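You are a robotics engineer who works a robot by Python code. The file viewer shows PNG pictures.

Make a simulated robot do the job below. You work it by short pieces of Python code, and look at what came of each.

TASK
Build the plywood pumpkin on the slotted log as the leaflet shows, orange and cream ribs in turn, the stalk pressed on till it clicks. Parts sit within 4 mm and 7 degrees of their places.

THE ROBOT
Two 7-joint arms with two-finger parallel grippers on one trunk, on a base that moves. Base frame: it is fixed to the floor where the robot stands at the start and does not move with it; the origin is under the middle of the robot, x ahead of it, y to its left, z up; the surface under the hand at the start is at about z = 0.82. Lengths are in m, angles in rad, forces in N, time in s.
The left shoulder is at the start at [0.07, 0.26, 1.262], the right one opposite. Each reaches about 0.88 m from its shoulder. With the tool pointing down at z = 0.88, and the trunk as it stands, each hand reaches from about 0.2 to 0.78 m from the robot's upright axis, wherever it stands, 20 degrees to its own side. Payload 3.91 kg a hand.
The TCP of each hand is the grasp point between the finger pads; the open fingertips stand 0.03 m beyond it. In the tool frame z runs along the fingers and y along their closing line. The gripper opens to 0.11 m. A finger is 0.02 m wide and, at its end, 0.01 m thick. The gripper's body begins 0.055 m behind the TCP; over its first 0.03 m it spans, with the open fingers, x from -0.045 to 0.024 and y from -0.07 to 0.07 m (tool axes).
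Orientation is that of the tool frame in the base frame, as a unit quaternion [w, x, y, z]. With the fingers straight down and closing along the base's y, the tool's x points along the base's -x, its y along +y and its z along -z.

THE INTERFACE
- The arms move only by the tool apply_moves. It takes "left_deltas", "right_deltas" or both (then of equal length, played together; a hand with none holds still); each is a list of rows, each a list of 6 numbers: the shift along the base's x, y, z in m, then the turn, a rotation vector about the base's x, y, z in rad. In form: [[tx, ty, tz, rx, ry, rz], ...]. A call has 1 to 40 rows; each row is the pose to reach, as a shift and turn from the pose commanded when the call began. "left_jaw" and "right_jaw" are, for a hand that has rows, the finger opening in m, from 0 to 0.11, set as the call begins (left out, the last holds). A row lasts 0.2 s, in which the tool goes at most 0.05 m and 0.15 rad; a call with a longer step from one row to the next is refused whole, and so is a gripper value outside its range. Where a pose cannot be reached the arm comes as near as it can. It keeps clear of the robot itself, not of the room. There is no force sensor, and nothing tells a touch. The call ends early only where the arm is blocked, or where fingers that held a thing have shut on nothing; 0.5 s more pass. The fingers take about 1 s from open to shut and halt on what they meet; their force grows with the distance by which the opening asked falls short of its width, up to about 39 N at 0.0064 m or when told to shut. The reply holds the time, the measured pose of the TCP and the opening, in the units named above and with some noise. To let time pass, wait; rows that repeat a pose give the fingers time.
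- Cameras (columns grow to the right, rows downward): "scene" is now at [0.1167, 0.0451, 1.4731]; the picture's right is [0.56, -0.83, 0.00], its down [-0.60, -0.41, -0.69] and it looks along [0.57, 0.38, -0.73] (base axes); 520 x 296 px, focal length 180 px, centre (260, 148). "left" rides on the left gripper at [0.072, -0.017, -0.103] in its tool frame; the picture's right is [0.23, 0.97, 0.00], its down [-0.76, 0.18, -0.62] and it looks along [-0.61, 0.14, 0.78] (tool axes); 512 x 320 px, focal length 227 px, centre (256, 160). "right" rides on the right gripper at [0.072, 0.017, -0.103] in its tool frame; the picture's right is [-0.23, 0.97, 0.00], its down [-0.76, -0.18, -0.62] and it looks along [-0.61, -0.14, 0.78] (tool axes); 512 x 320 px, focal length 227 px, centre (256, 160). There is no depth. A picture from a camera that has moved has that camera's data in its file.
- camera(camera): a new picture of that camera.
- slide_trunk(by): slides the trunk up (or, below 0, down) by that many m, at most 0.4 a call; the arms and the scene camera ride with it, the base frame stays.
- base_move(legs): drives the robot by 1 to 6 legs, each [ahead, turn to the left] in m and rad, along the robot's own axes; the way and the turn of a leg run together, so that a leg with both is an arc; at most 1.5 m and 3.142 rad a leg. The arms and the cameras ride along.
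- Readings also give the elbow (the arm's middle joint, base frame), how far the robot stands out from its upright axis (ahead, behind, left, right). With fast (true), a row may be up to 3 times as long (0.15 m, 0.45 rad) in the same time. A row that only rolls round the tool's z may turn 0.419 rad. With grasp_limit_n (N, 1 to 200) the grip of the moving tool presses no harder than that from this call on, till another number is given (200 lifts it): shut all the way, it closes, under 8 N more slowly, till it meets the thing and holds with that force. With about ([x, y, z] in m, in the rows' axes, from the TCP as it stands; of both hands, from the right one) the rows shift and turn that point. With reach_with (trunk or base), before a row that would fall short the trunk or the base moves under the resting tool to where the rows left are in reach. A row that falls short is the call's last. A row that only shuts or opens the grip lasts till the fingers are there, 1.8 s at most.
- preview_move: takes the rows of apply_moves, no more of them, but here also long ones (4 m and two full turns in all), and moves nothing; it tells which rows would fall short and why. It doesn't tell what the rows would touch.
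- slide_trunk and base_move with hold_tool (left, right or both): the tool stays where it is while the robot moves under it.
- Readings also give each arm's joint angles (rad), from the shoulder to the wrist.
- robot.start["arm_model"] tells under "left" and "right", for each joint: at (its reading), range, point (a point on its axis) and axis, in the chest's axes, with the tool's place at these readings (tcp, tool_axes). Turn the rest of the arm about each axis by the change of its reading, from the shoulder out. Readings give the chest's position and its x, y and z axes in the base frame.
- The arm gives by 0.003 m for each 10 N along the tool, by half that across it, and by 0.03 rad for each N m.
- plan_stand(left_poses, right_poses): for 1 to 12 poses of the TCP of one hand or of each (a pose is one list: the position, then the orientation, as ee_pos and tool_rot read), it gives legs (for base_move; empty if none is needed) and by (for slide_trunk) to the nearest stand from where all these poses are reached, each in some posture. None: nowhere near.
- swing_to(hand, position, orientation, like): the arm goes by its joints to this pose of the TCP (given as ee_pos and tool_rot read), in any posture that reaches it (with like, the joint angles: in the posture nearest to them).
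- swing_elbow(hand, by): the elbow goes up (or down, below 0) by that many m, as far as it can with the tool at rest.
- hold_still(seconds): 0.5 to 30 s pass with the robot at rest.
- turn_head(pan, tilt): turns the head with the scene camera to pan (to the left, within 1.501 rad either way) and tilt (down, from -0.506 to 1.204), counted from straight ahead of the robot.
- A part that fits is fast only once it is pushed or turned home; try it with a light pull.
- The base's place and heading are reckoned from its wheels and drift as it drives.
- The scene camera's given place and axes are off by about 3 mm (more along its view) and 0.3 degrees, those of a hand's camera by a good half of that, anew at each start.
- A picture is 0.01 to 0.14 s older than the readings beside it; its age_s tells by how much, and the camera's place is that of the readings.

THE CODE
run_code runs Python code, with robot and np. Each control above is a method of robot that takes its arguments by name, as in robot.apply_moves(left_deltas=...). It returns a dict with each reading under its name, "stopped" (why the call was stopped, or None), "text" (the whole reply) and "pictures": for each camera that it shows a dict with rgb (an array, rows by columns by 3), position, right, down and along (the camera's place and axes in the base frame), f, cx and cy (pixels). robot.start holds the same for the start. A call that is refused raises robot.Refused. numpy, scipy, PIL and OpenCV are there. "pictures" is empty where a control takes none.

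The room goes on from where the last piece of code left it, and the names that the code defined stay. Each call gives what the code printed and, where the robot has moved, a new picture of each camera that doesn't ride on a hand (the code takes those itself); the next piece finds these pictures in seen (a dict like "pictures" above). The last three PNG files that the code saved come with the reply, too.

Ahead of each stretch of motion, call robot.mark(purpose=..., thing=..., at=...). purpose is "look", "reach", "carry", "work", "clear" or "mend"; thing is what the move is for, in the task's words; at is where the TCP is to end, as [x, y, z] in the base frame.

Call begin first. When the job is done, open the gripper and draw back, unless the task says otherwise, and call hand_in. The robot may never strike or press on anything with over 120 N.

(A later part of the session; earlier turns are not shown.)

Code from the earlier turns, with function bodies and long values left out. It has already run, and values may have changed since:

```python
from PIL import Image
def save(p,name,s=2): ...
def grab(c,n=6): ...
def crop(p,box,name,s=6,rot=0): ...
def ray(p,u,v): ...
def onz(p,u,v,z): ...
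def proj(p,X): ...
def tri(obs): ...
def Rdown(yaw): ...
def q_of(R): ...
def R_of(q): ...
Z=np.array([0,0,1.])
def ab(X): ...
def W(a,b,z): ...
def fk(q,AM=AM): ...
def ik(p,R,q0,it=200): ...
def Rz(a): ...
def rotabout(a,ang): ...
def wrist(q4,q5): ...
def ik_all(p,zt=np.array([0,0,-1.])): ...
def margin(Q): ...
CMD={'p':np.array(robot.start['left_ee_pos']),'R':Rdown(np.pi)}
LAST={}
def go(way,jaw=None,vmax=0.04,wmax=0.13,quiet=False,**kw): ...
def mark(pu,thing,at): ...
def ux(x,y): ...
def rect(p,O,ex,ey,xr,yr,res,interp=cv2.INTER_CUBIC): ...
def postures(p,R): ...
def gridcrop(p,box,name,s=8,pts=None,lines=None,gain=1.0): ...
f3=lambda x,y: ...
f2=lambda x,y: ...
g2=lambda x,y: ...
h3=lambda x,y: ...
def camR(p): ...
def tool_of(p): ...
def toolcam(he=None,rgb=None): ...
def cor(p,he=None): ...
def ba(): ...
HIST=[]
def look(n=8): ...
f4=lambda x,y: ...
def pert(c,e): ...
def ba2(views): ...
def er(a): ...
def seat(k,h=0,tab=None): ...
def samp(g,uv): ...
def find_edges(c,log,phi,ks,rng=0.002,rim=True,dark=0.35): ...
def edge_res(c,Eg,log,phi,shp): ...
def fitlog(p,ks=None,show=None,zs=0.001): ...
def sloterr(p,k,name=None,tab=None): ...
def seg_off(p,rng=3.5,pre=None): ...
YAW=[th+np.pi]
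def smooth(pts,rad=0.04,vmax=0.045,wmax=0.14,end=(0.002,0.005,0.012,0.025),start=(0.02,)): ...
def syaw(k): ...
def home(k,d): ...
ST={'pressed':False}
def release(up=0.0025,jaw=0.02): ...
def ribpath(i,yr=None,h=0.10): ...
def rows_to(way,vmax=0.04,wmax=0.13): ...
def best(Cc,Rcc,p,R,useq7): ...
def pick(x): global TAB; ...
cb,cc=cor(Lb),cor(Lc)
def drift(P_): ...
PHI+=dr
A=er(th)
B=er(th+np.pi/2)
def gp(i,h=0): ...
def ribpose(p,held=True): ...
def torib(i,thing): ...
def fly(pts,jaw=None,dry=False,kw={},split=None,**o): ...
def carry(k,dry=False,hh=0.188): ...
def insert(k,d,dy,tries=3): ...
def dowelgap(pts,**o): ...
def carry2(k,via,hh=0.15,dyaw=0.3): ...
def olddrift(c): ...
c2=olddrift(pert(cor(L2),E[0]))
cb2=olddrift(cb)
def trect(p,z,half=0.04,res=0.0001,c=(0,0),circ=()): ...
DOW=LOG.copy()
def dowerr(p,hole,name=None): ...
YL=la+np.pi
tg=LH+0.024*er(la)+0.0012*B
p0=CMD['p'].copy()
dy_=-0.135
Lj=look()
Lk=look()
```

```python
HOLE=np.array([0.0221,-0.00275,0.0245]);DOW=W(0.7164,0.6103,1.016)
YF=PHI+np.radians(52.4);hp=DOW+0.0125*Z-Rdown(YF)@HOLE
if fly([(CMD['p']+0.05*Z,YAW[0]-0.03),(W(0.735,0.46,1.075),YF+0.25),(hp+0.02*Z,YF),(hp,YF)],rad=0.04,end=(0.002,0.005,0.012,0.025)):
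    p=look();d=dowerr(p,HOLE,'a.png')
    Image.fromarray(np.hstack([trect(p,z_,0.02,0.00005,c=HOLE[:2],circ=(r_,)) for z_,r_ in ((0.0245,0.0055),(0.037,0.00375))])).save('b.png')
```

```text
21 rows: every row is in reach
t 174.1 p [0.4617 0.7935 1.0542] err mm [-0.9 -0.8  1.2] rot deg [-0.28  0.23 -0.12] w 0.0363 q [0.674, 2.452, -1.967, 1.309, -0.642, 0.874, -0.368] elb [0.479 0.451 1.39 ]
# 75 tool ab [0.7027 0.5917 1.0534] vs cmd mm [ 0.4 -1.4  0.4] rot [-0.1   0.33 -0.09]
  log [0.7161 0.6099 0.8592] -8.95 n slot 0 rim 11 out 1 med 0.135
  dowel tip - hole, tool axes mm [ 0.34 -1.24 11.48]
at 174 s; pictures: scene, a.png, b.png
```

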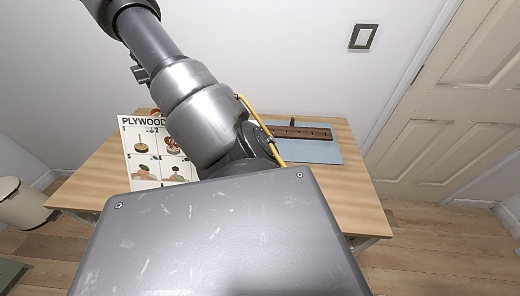

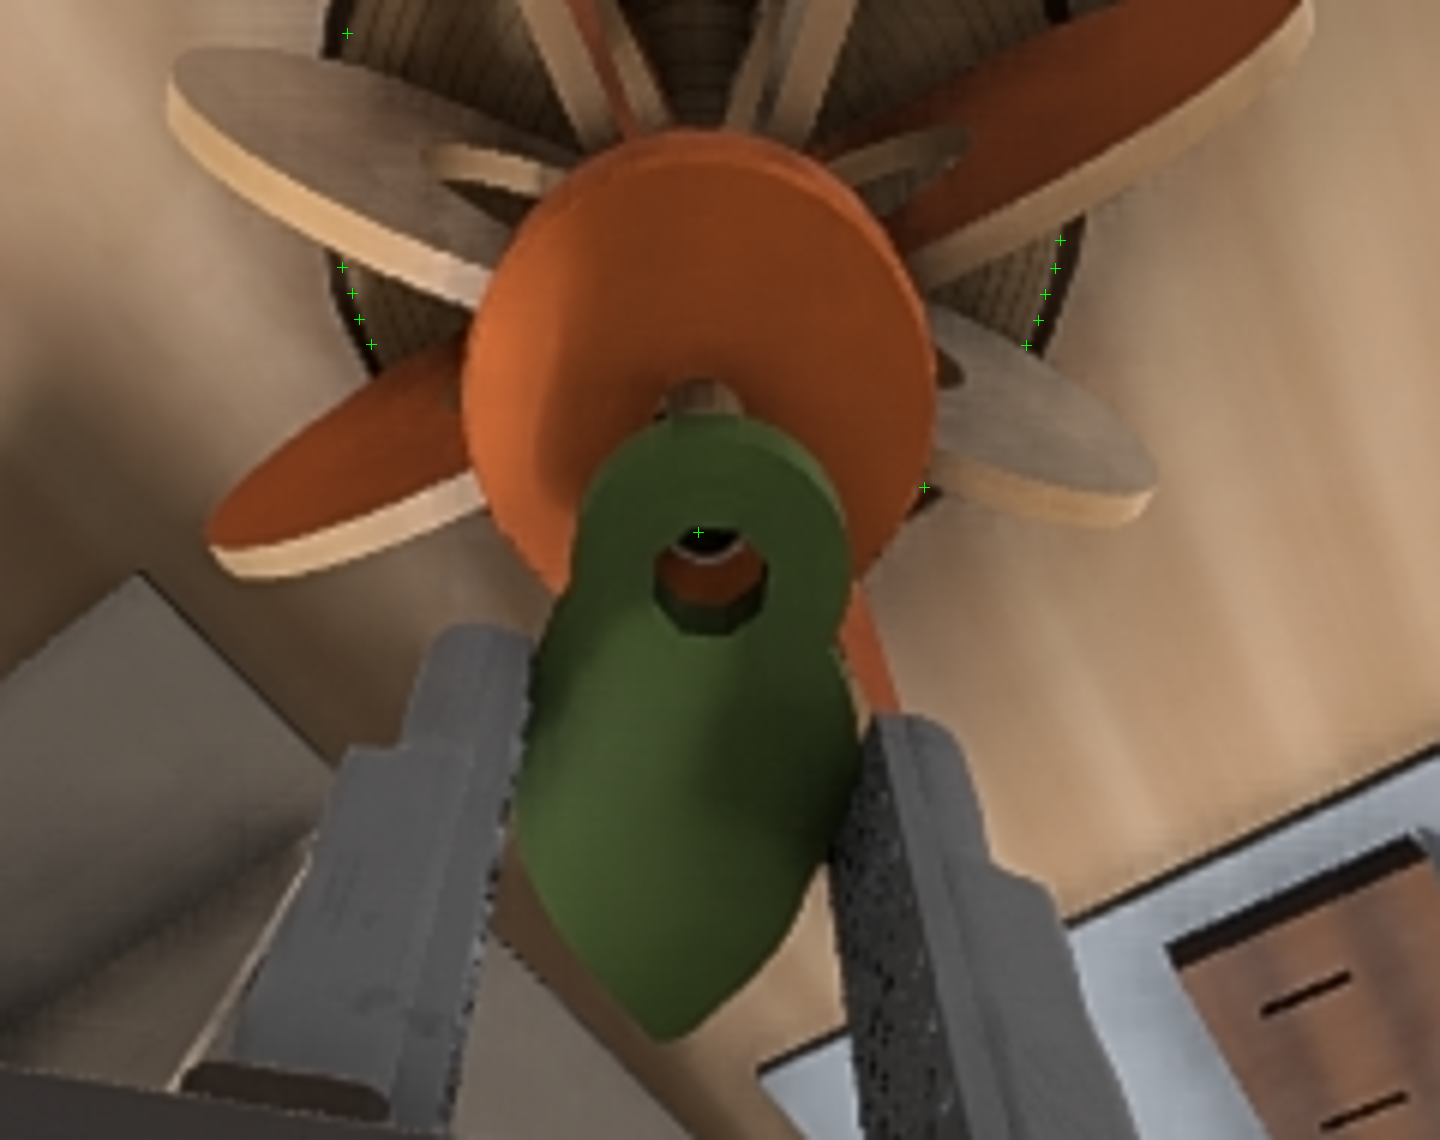

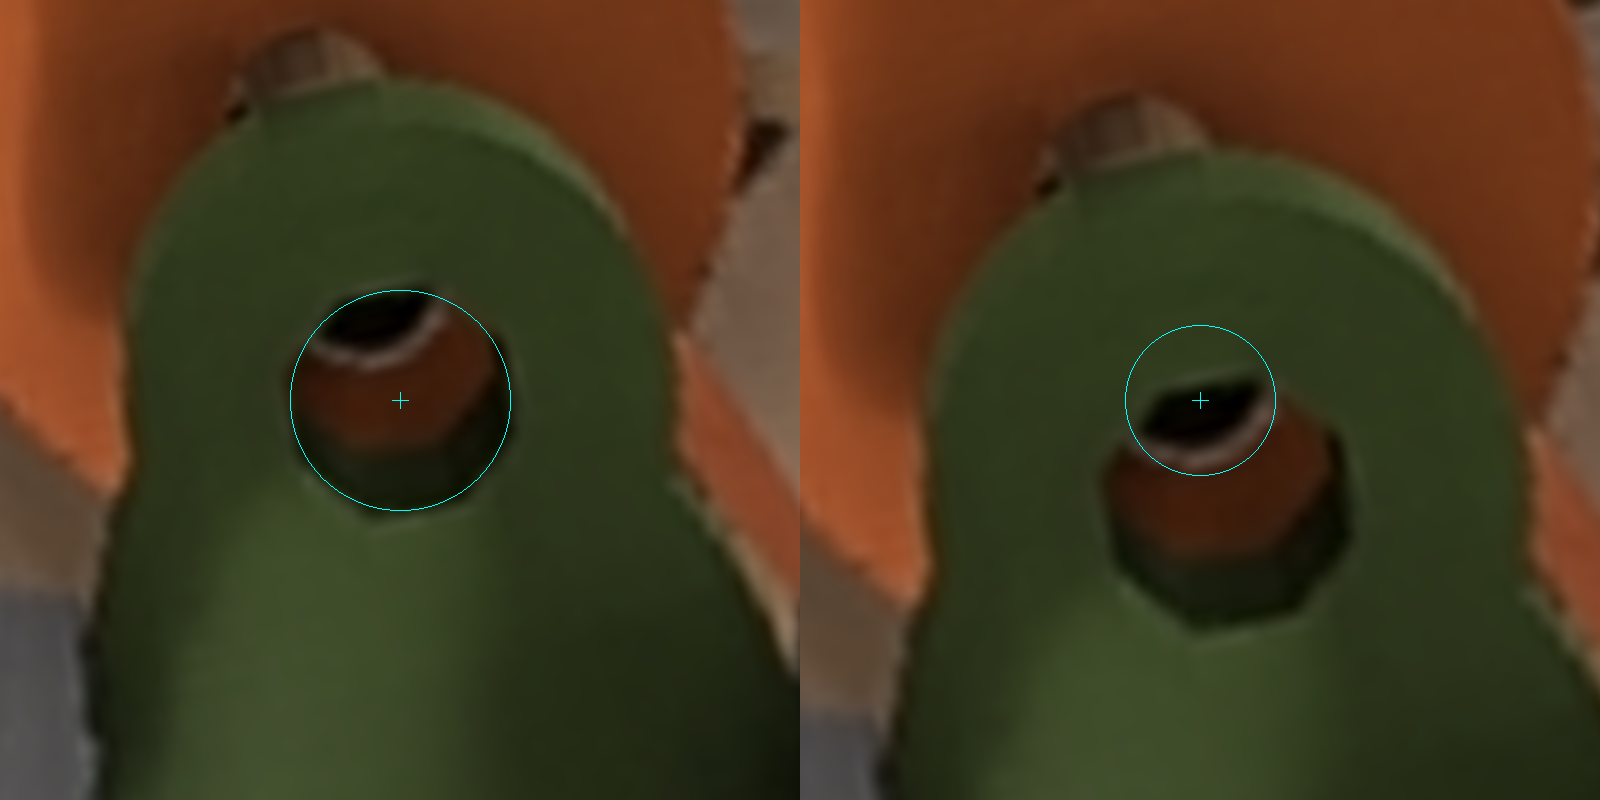

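```python
dl=CMD['R']@[0.0003,-0.0005,0]
go([(CMD['p']+dl-0.002*Z,CMD['R']),(CMD['p']+dl-0.0105*Z,CMD['R'])],vmax=0.003)
p=look();d=dowerr(p,HOLE,'a.png')
```

```text
t 175.2 p [0.4623 0.794  1.0412] err mm [-0.  -0.8 -1.3] rot deg [-0.28  0.23 -0.12] w 0.0363 q [0.695, 2.442, -1.981, 1.309, -0.637, 0.855, -0.367] elb [0.484 0.457 1.386]
# 76 tool ab [0.7024 0.5928 1.0425] vs cmd mm [ 0.3 -0.9  0. ] rot [-0.19  0.32 -0.12]
  log [0.7159 0.6103 0.8593] -8.95 n slot 0 rim 11 out 2 med 0.093
  dowel tip - hole, tool axes mm [-0.1  -0.7   0.38]
at 175 s; pictures: scene, a.png
```

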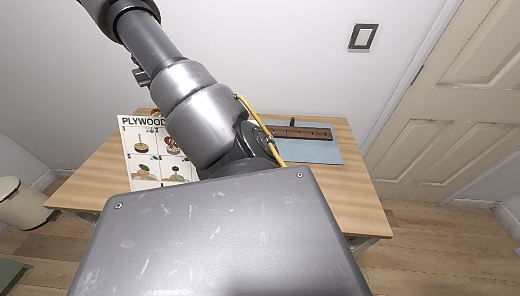

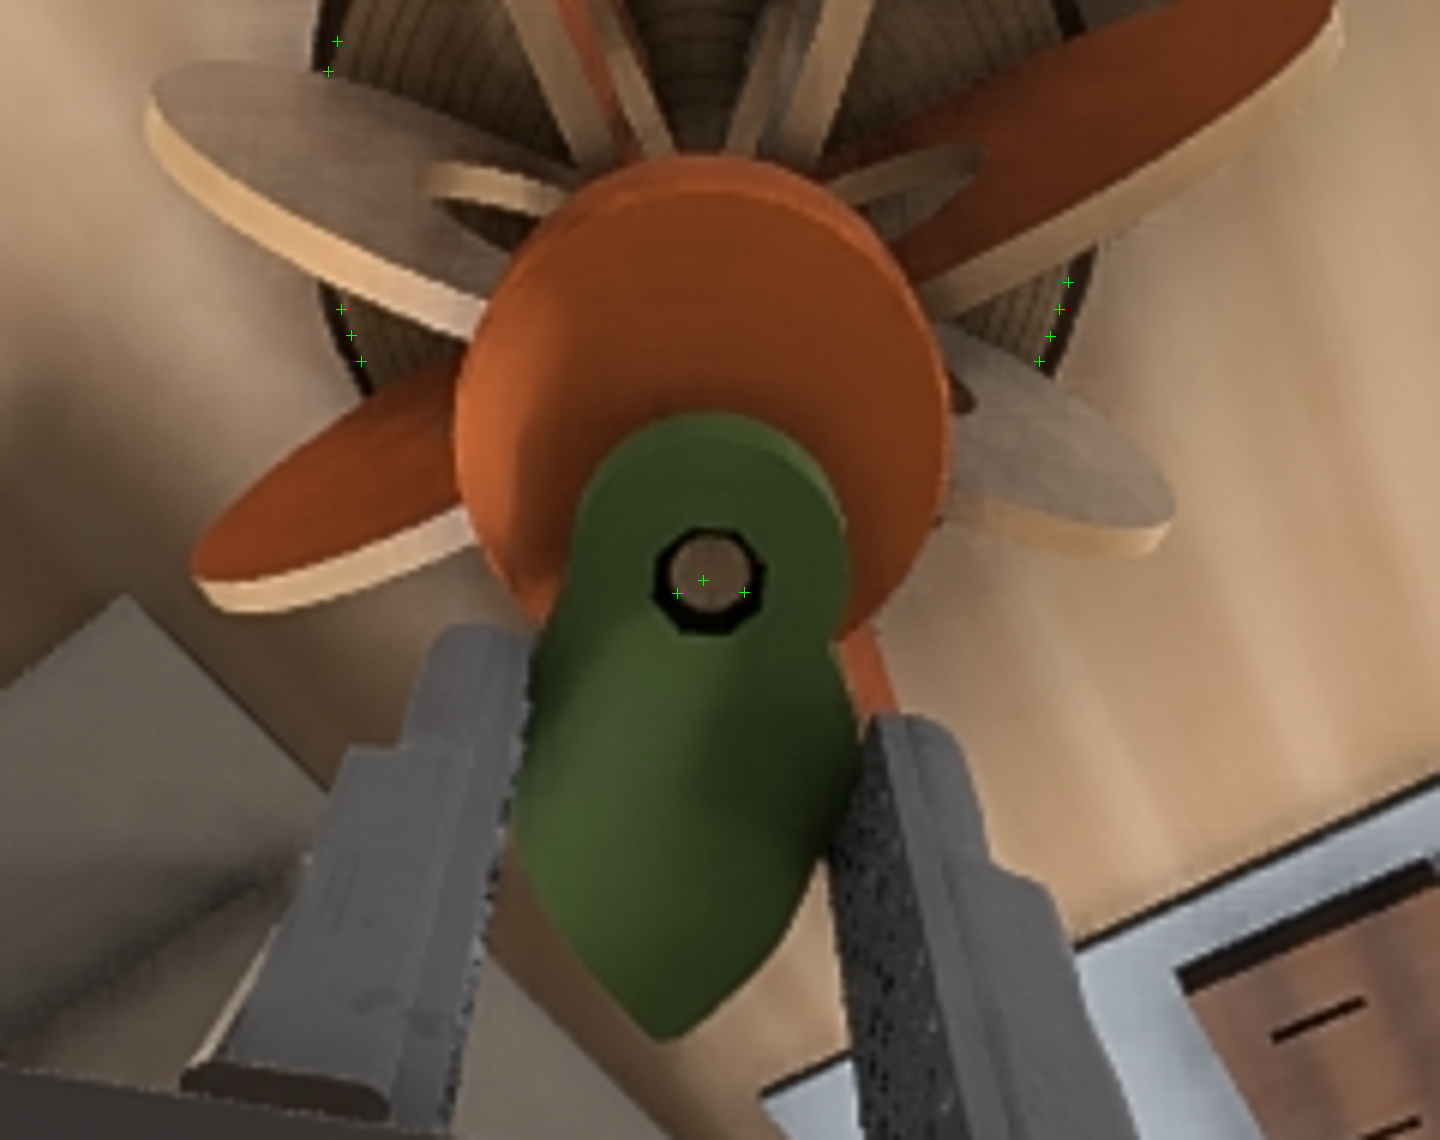

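```python
tg=CMD['p'].copy();tg[2]=1.0125
go([(tg+0.008*Z,CMD['R']),(tg+0.003*Z,CMD['R']),(tg,CMD['R'])],vmax=0.008)
p=look();d=dowerr(p,HOLE,'a.png')
if tool_of(p)[0][2]<1.0165:
    release(0.0008,jaw=0.052)
    p=look();dowerr(p,HOLE,'b.png')
c24=olddrift(cor(HIST[24]))
WS=onz(c2,180+666/7,30+207/7,0.838);print(ab(WS))
Image.fromarray(np.hstack([rect(c,WS,-B,A,(-0.03,0.03),(-0.03,0.03),0.0001) for c in (c2,c24)])).save('c.png')
```

```text
t 176.7 p [0.4626 0.7938 1.0154] err mm [ 0.3 -1.   2.9] rot deg [ 0.    0.   -0.12] w 0.0363 q [0.749, 2.421, -2.011, 1.321, -0.627, 0.794, -0.356] elb [0.488 0.466 1.368]
# 77 tool ab [0.7025 0.5932 1.0154] vs cmd mm [ 0.4 -0.5  2.9] rot [ 0.02 -0.01 -0.14]
  log [0.7159 0.6099 0.8586] -8.95 n slot 0 rim 9 out 2 med 0.036
  dowel tip - hole, tool axes mm [ -0.92  -0.21 -25.94]
t 177.5 p [0.4615 0.7939 1.0139] err mm [-0.8 -0.9  0.6] rot deg [ 0.1   0.06 -0.12] w 0.0518 q [0.75, 2.424, -2.009, 1.33, -0.627, 0.784, -0.354] elb [0.484 0.467 1.369]
# 78 tool ab [0.7019 0.5925 1.0142] vs cmd mm [-0.2 -1.1  0.9] rot [ 0.2  -0.11 -0.14]
  log [0.7163 0.6092 0.8597] -8.95 n slot 0 rim 10 out 1 med 0.065
  dowel tip - hole, tool axes mm [ -0.26   0.47 -28.14]
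[0.66   0.2622 0.838 ]
at 178 s; pictures: scene, a.png, b.png, c.png
```

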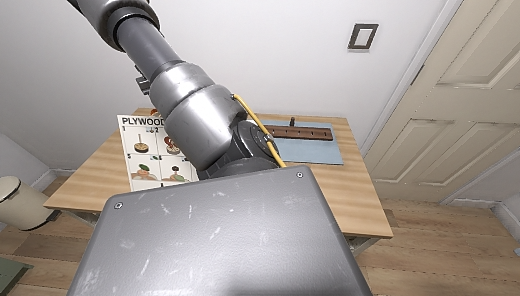

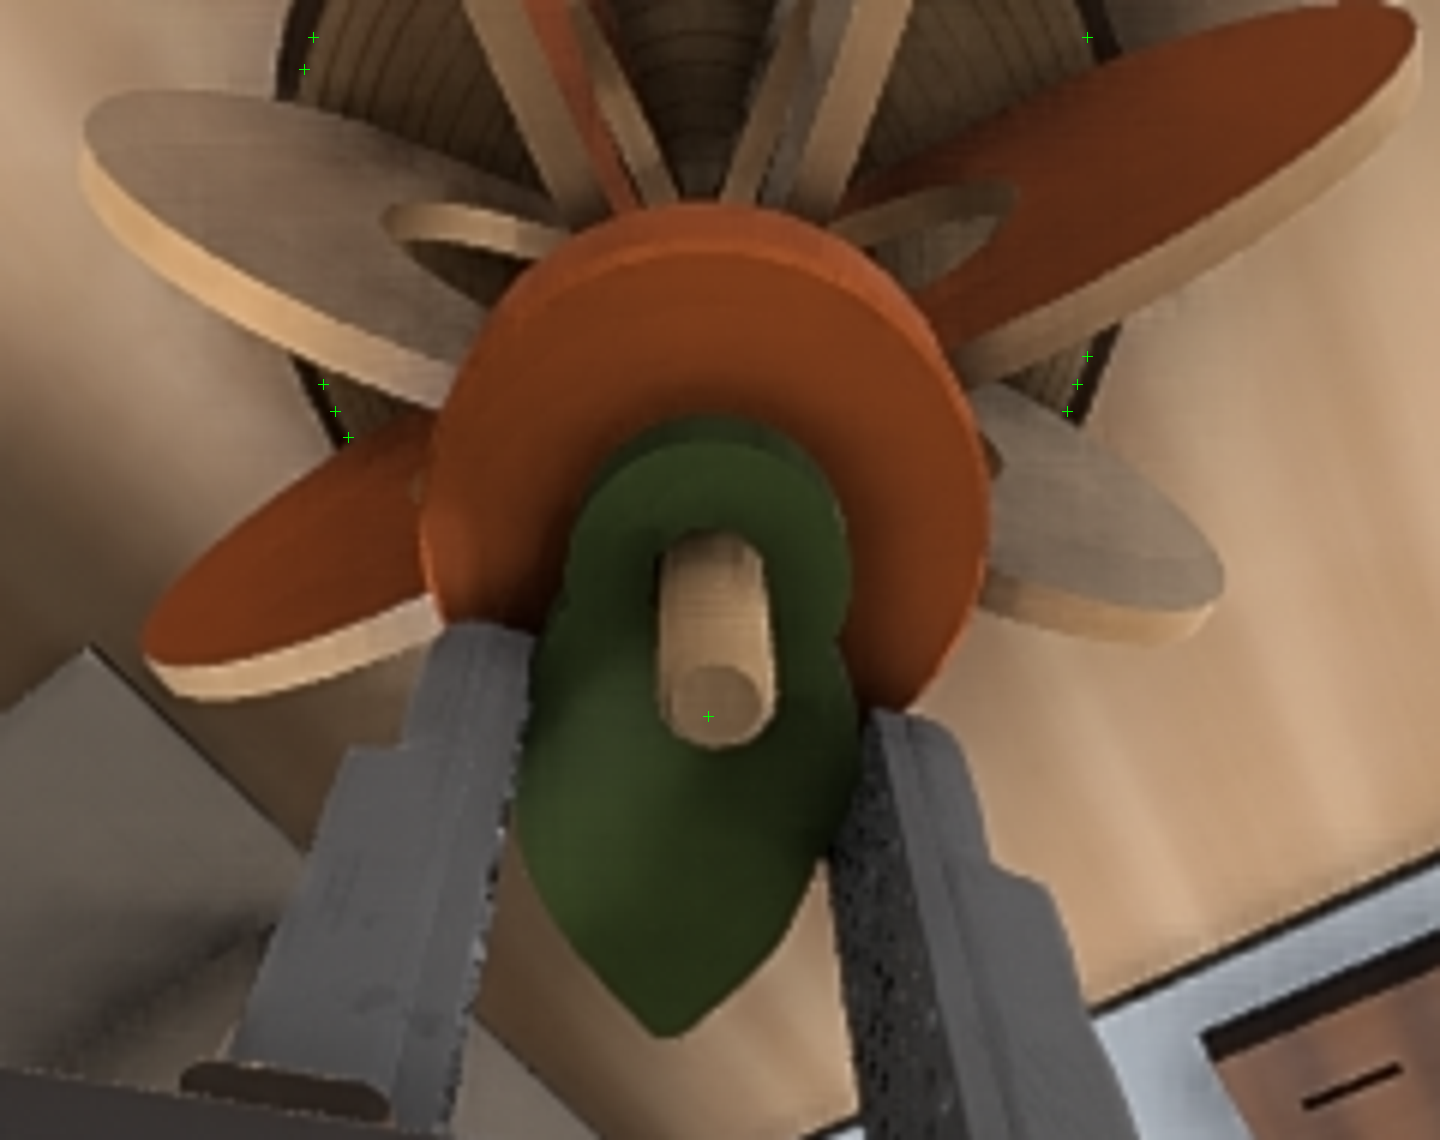

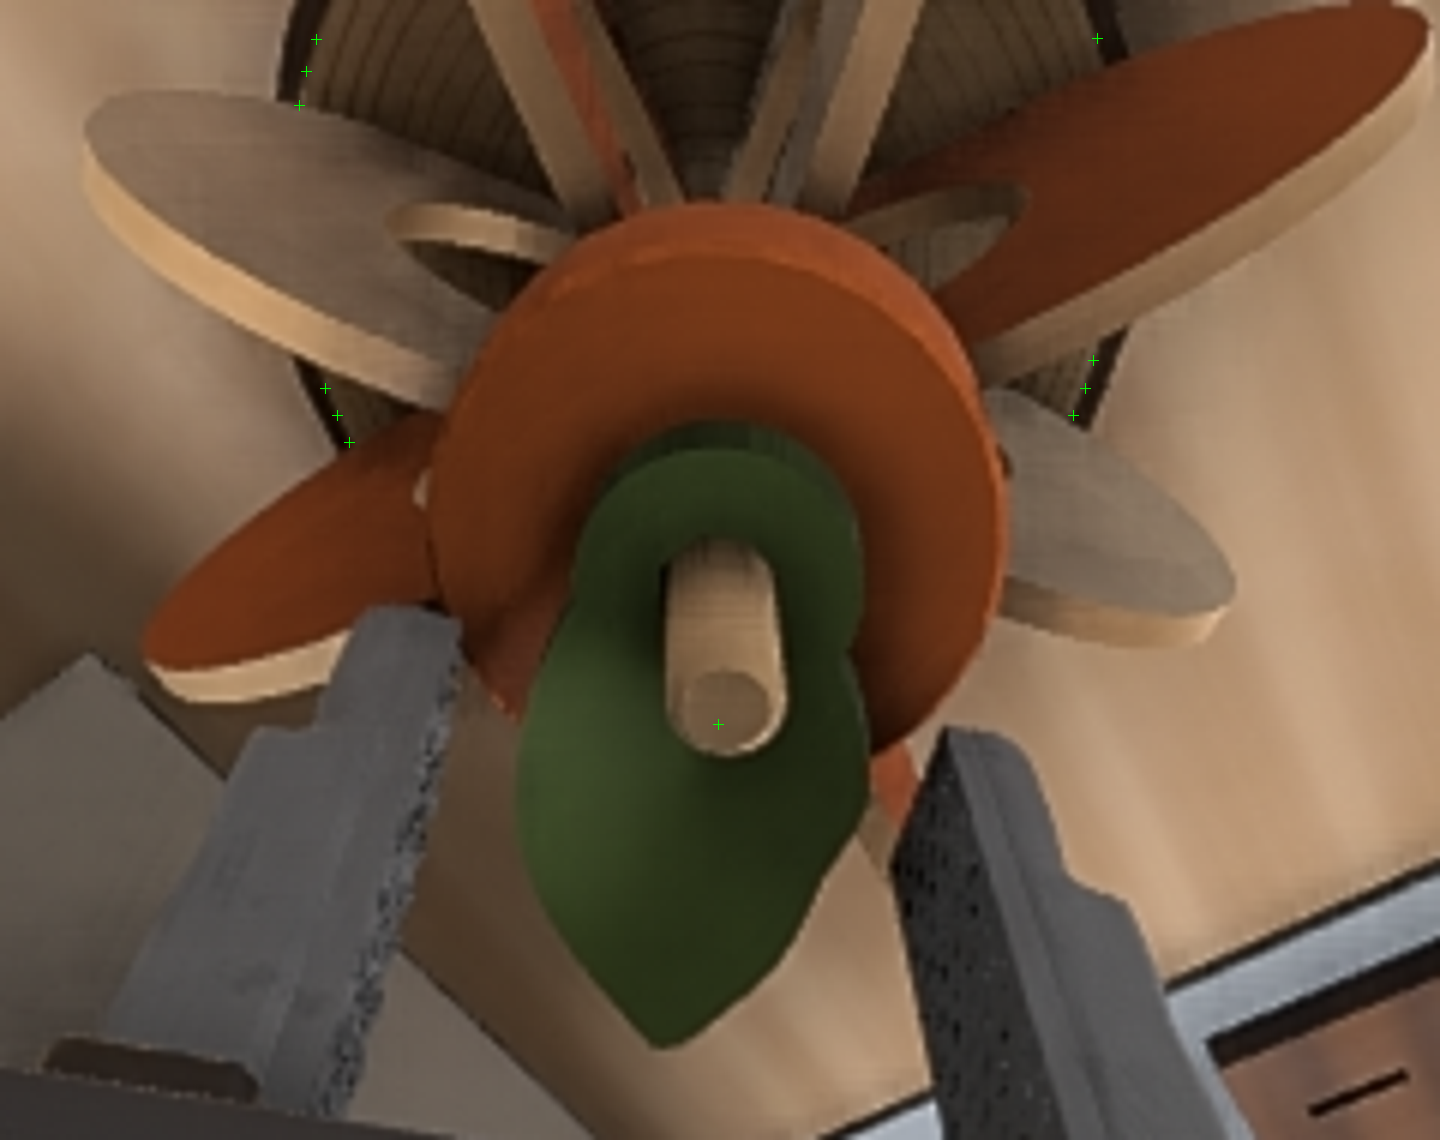

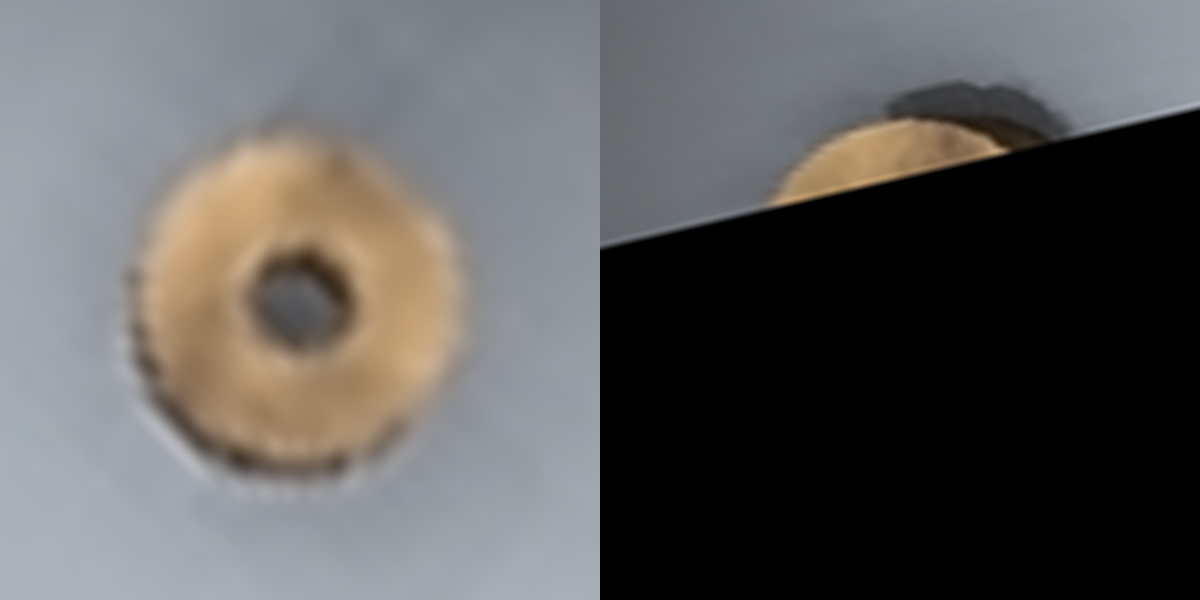

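```python
ST['thing']='washer'
tg=W(0.661,0.2635,0.870);p0=CMD['p'].copy();p0[2]=1.08;YW=YF+0.25
mark('reach','washer',[tg[0],tg[1],0.86])
if fly([(p0,YAW[0]),(W(0.70,0.46,1.065),YAW[0]+0.1),(tg+0.08*Z,YW),(tg,YW)],end=(0.004,0.012,0.025),rad=0.03):
    Lm=look();save(Lm,'a.png',2);zt=tool_of(Lm)[0][2]-0.837;print(zt)
    Image.fromarray(np.hstack([trect(Lm,z_,0.03,0.000075,circ=(0.0055,0.0165)) for z_ in (zt,zt+0.009)])).save('b.png')
```

```text
14 rows: every row is in reach
t 180.7 p [0.5334 0.4679 0.8699] err mm [-0.9 -2.  -0.1] rot deg [ 0.04  0.32 -0.12] w 0.0518 q [0.625, 2.098, -1.51, 2.075, -0.677, 0.04, 0.737] elb [0.582 0.391 1.315]
# 79 tool ab [0.6608 0.2619 0.8697] vs cmd mm [-0.2 -1.6 -0.3] rot [-0.01  0.22 -0.18]
0.032708417392090405
at 181 s; pictures: scene, a.png, b.png
```

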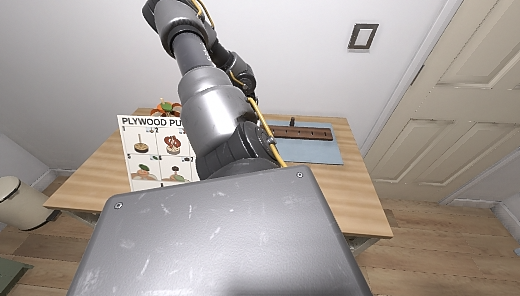

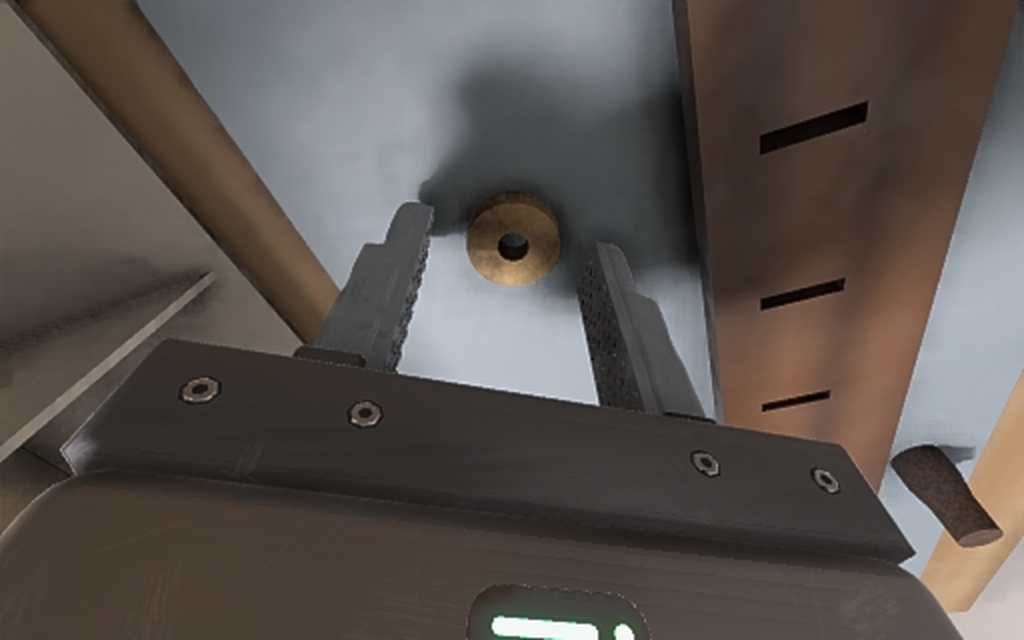

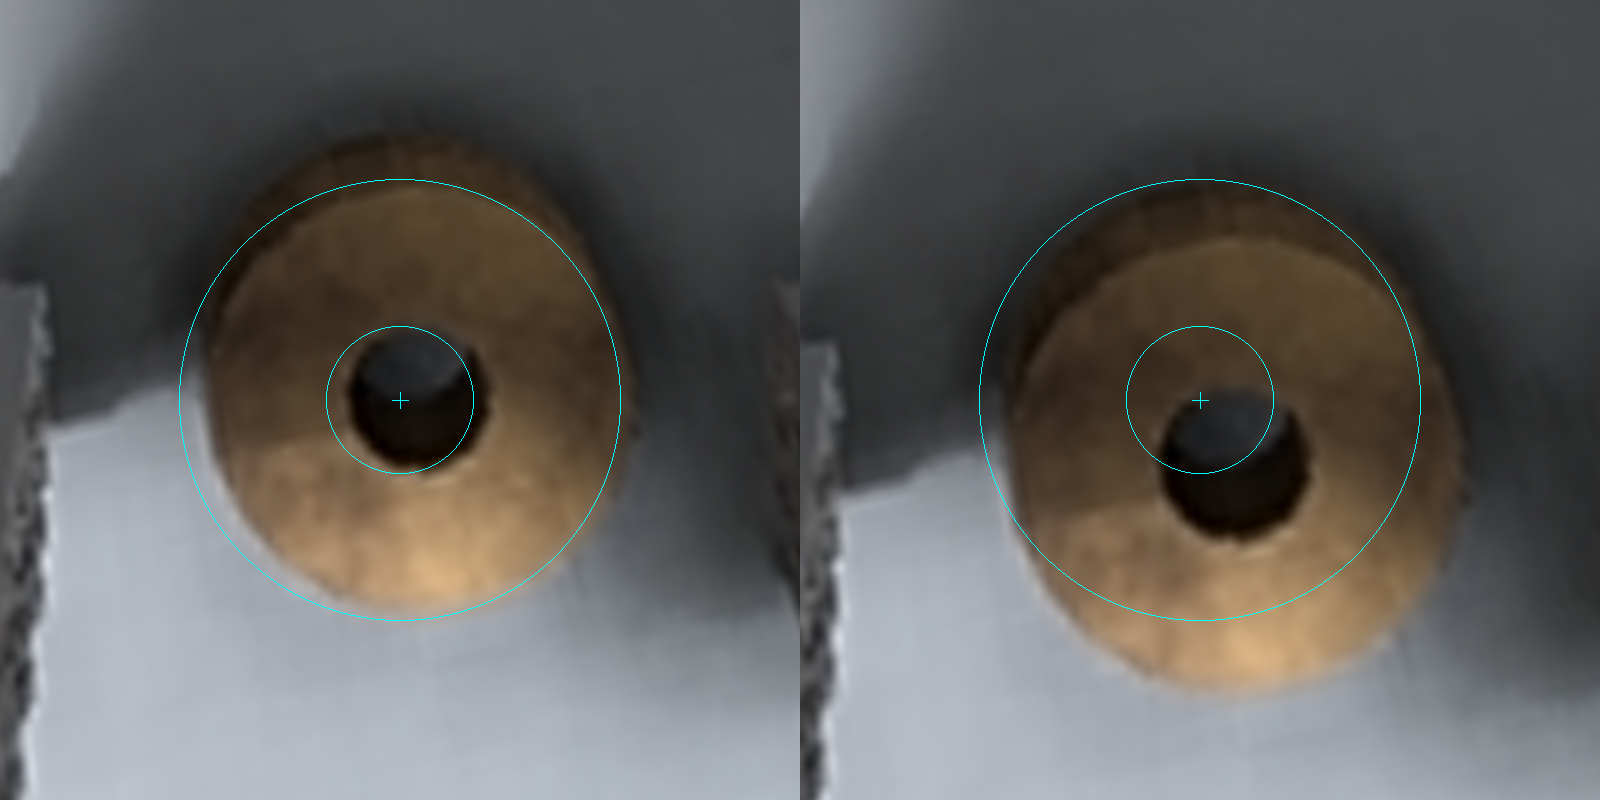

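```python
go([(CMD['p']+CMD['R']@[0.0003,0.001,0.0092],CMD['R'])],jaw=0.044,vmax=0.005)
go([(CMD['p'],CMD['R'])],jaw=0.0,grasp_limit_n=25)
Ln=look()
assert 0.028<LAST['left_gripper_width']<0.034
HOLE=np.array([0.0,0.0002,0.0225]);hp=DOW+0.015*Z-CMD['R']@HOLE+0.0008*B
mark('carry','washer',DOW+0.0065*Z)
if fly([(CMD['p']+0.07*Z,YW),(W(0.72,0.48,1.07),YW),(hp+0.02*Z,YW),(hp,YW)],start=(0.008,0.016,0.03),rad=0.04):
    p=look();d=dowerr(p,HOLE,'a.png');Lo=p
    Image.fromarray(np.hstack([trect(q,0.0225,0.03,0.000075,circ=(0.0055,0.016)) for q in (Ln,p)])).save('b.png')
```

```text
t 181.4 p [0.5348 0.4685 0.8611] err mm [-0.6 -1.5  0.3] rot deg [ 0.04  0.32 -0.12] w 0.044 q [0.627, 2.079, -1.531, 2.061, -0.663, 0.028, 0.731] elb [0.587 0.391 1.31 ]
t 182.6 p [0.5339 0.4686 0.861 ] err mm [-1.5 -1.4  0.2] rot deg [ 0.02  0.16 -0.12] w 0.0301 q [0.627, 2.079, -1.532, 2.063, -0.661, 0.026, 0.733] elb [0.587 0.391 1.31 ]
# 80 tool ab [0.6605 0.2611 0.8598] vs cmd mm [-1.5 -2.2 -1. ] rot [-0.03  0.21 -0.08]
16 rows: every row is in reach
t 186.1 p [0.4721 0.8167 1.0544] err mm [2.4 0.7 0.9] rot deg [ 0.02  0.16 -0.12] w 0.0301 q [0.698, 2.391, -2.012, 1.162, -0.663, 0.946, -0.178] elb [0.496 0.452 1.372]
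# 81 tool ab [0.7182 0.6111 1.0525] vs cmd mm [ 2.  -0.1 -1. ] rot [-0.09  0.09 -0.24]
  log [0.7166 0.6098 0.8585] -8.95 n slot 0 rim 17 out 0 med 0.084
  dowel tip - hole, tool axes mm [-1.85 -0.81 13.35]
at 186 s; pictures: scene, a.png, b.png
```

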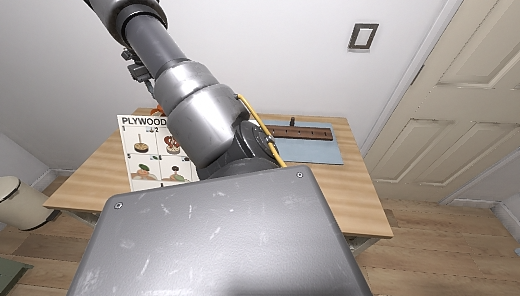

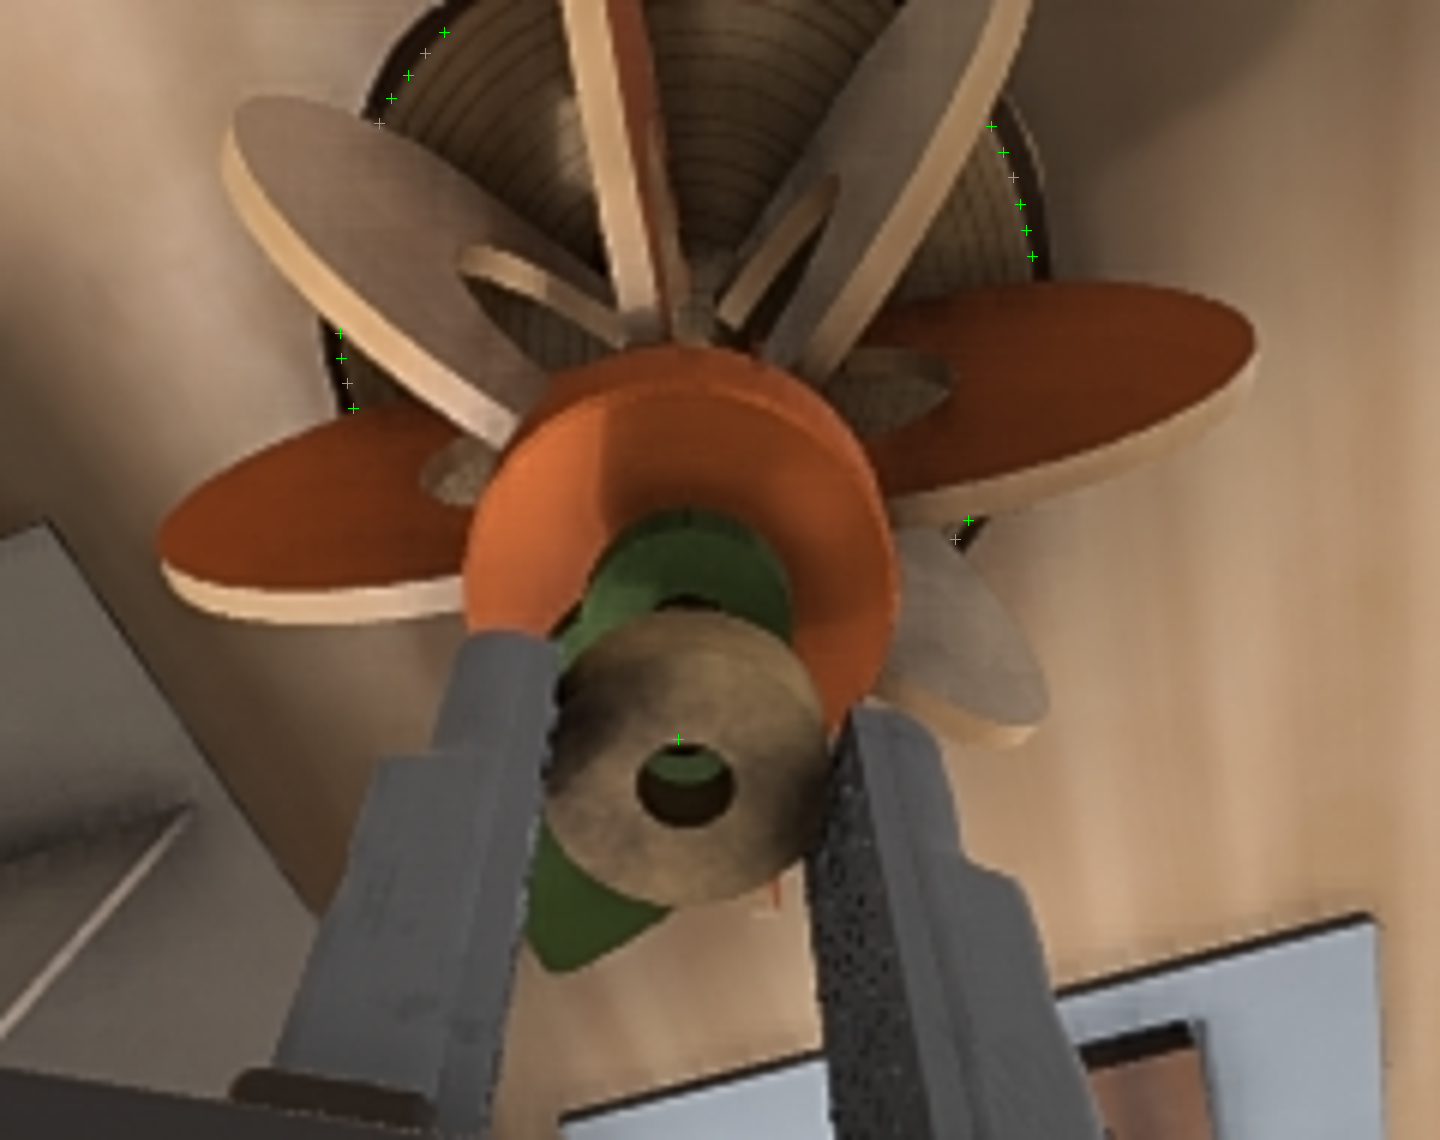

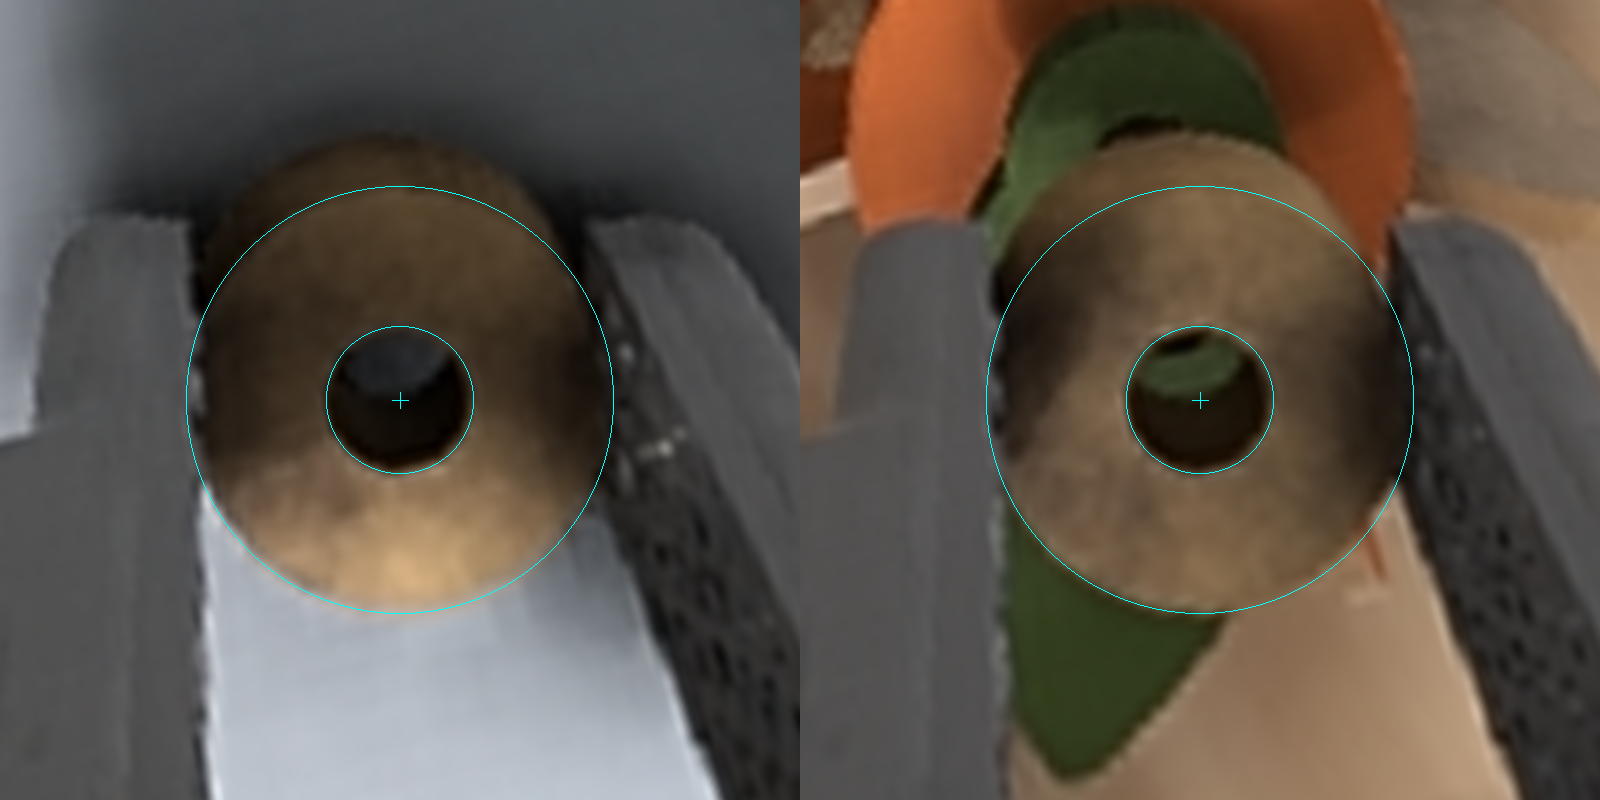

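```python
dl=CMD['R']@[-0.0013,-0.0002,0]
go([(CMD['p']+dl-0.001*Z,CMD['R']),(CMD['p']+dl-0.003*Z,CMD['R']),(CMD['p']+dl-0.009*Z,CMD['R'])],vmax=0.003)
p=look();d=dowerr(p,HOLE,'a.png');Lp=p
```

```text
t 187.8 p [0.4709 0.815  1.0432] err mm [ 1.6  0.2 -1.3] rot deg [ 0.11  0.23 -0.12] w 0.0289 q [0.717, 2.393, -2.014, 1.182, -0.661, 0.916, -0.171] elb [0.495 0.457 1.37 ]
# 82 tool ab [0.7168 0.6096 1.0435] vs cmd mm [ 1.4 -0.7 -1. ] rot [ 0.   -0.01 -0.19]
  log [0.7166 0.6092 0.859 ] -8.95 n slot 0 rim 12 out 2 med 0.097
  dowel tip - hole, tool axes mm [-0.42 -0.21  3.83]
at 188 s; pictures: scene, a.png
```

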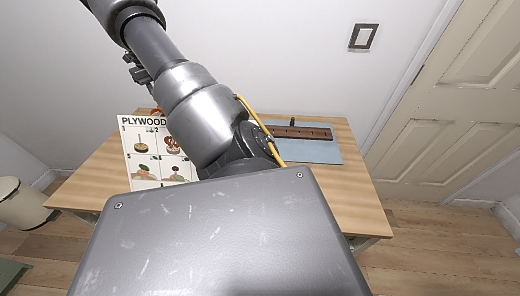

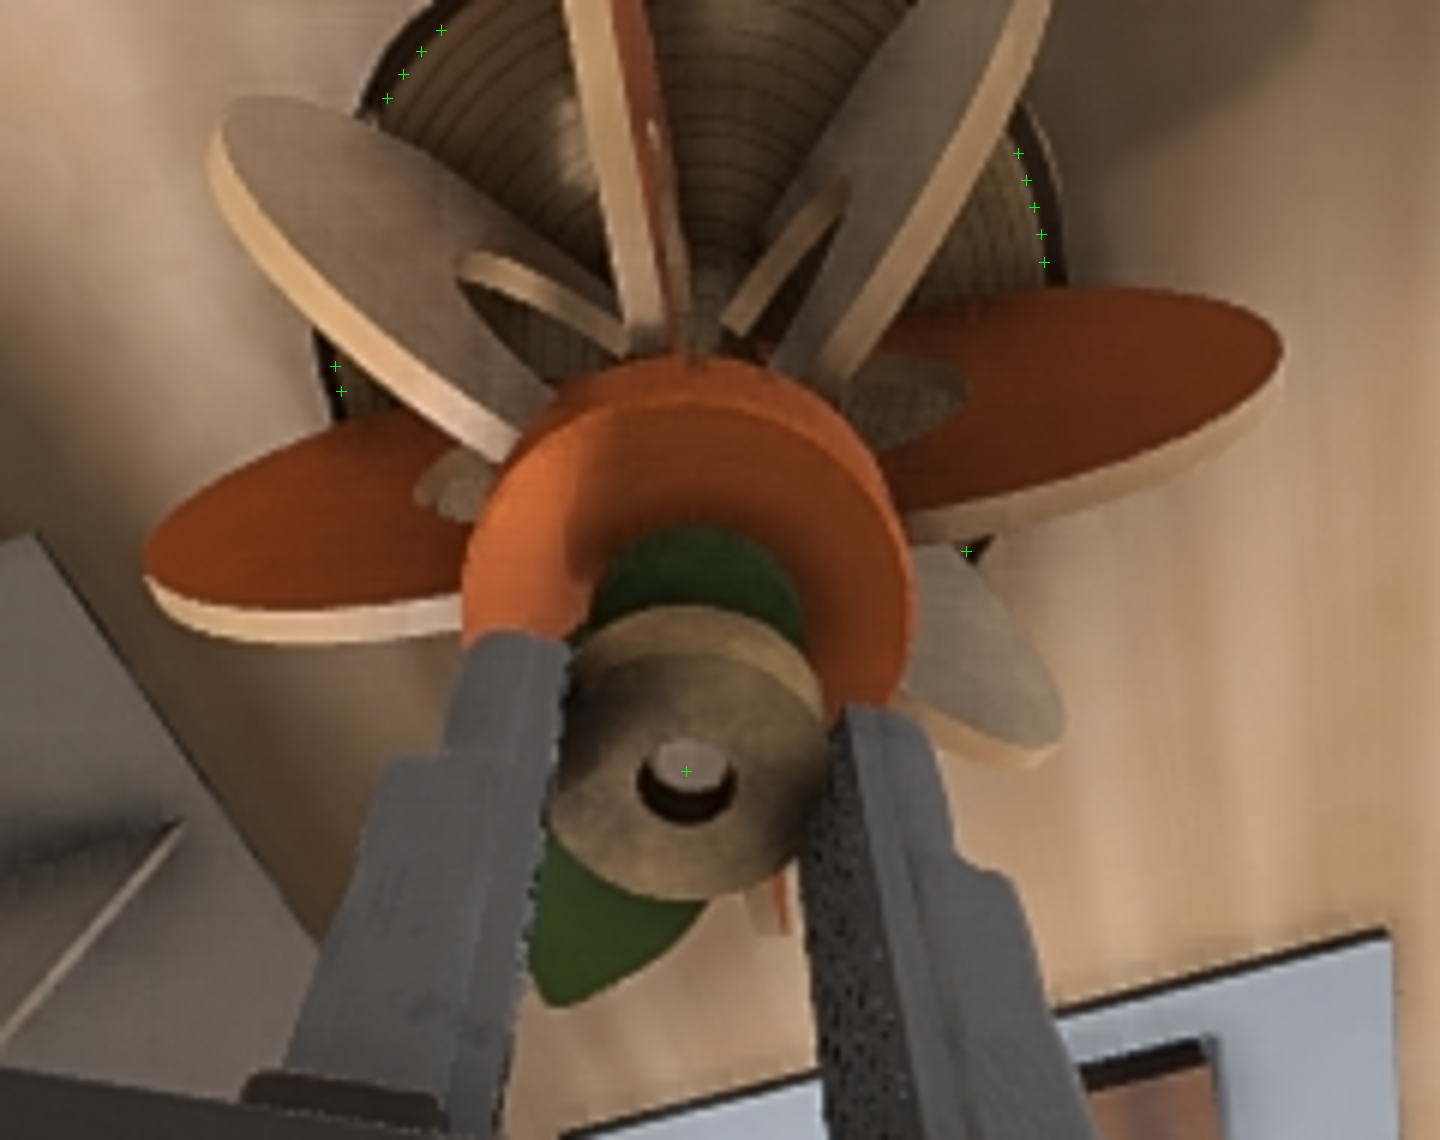

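```python
tg=CMD['p'].copy();tg[2]=1.0228
go([(tg+0.008*Z,CMD['R']),(tg+0.003*Z,CMD['R']),(tg,CMD['R'])],vmax=0.008)
p=look();d=dowerr(p,HOLE,'a.png');Lq=p
if tool_of(p)[0][2]<1.027:
    release(0.001,jaw=0.046)
    p=look();dowerr(p,HOLE,'b.png');Lr=p
cm=cor(Lm)
Xs,e=tri([(cb2,270/2,136.5/2),(cc,793/3,351/3),(c24,434/3,415/3),(cm,981/2,538.5/2)]);print('stalk top',ab(Xs),e)
def side(c,X_):
    v=X_-c['position'];v[2]=0;v/=np.linalg.norm(v);return rect(c,X_*[1,1,0],np.cross(v,Z),Z,(-0.025,0.025),(0.81,0.89),0.0001)
Image.fromarray(np.hstack([side(cm,Xs),side(cc,Xs),rect(cc,Xs,-B,A,(-0.025,0.025),(-0.05,0.03),0.0001)[:800]])).save('c.png')
```

```text
t 188.9 p [0.4685 0.8141 1.0241] err mm [-0.8 -0.7  1.3] rot deg [ 0.16 -0.02 -0.12] w 0.0289 q [0.757, 2.379, -2.035, 1.189, -0.654, 0.878, -0.164] elb [0.499 0.462 1.358]
# 83 tool ab [0.7161 0.6103 1.0247] vs cmd mm [0.8 0.  1.9] rot [-0.02 -0.13 -0.18]
  log [0.7159 0.6096 0.8592] -8.95 n slot 0 rim 12 out 1 med 0.096
  dowel tip - hole, tool axes mm [ -0.68  -0.13 -15.19]
t 189.7 p [0.4695 0.8146 1.0226] err mm [ 0.2 -0.2 -1.2] rot deg [ 0.07 -0.09 -0.03] w 0.0461 q [0.759, 2.379, -2.033, 1.194, -0.654, 0.873, -0.162] elb [0.499 0.462 1.358]
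# 84 tool ab [0.7145 0.61   1.0242] vs cmd mm [-0.9 -0.2  0.4] rot [ 0.15  0.04 -0.07]
  log [0.7142 0.6104 0.8589] -8.95 n slot 0 rim 10 out 0 med 0.062
  dowel tip - hole, tool axes mm [  0.19  -0.63 -15.34]
stalk top [0.8226 0.062  0.8703] [array([-0.3,  0.2]), array([0.5, 0.4]), array([-0.1, -0.2]), array([-1.3, -0.3])]
at 190 s; pictures: scene, a.png, b.png, c.png
```

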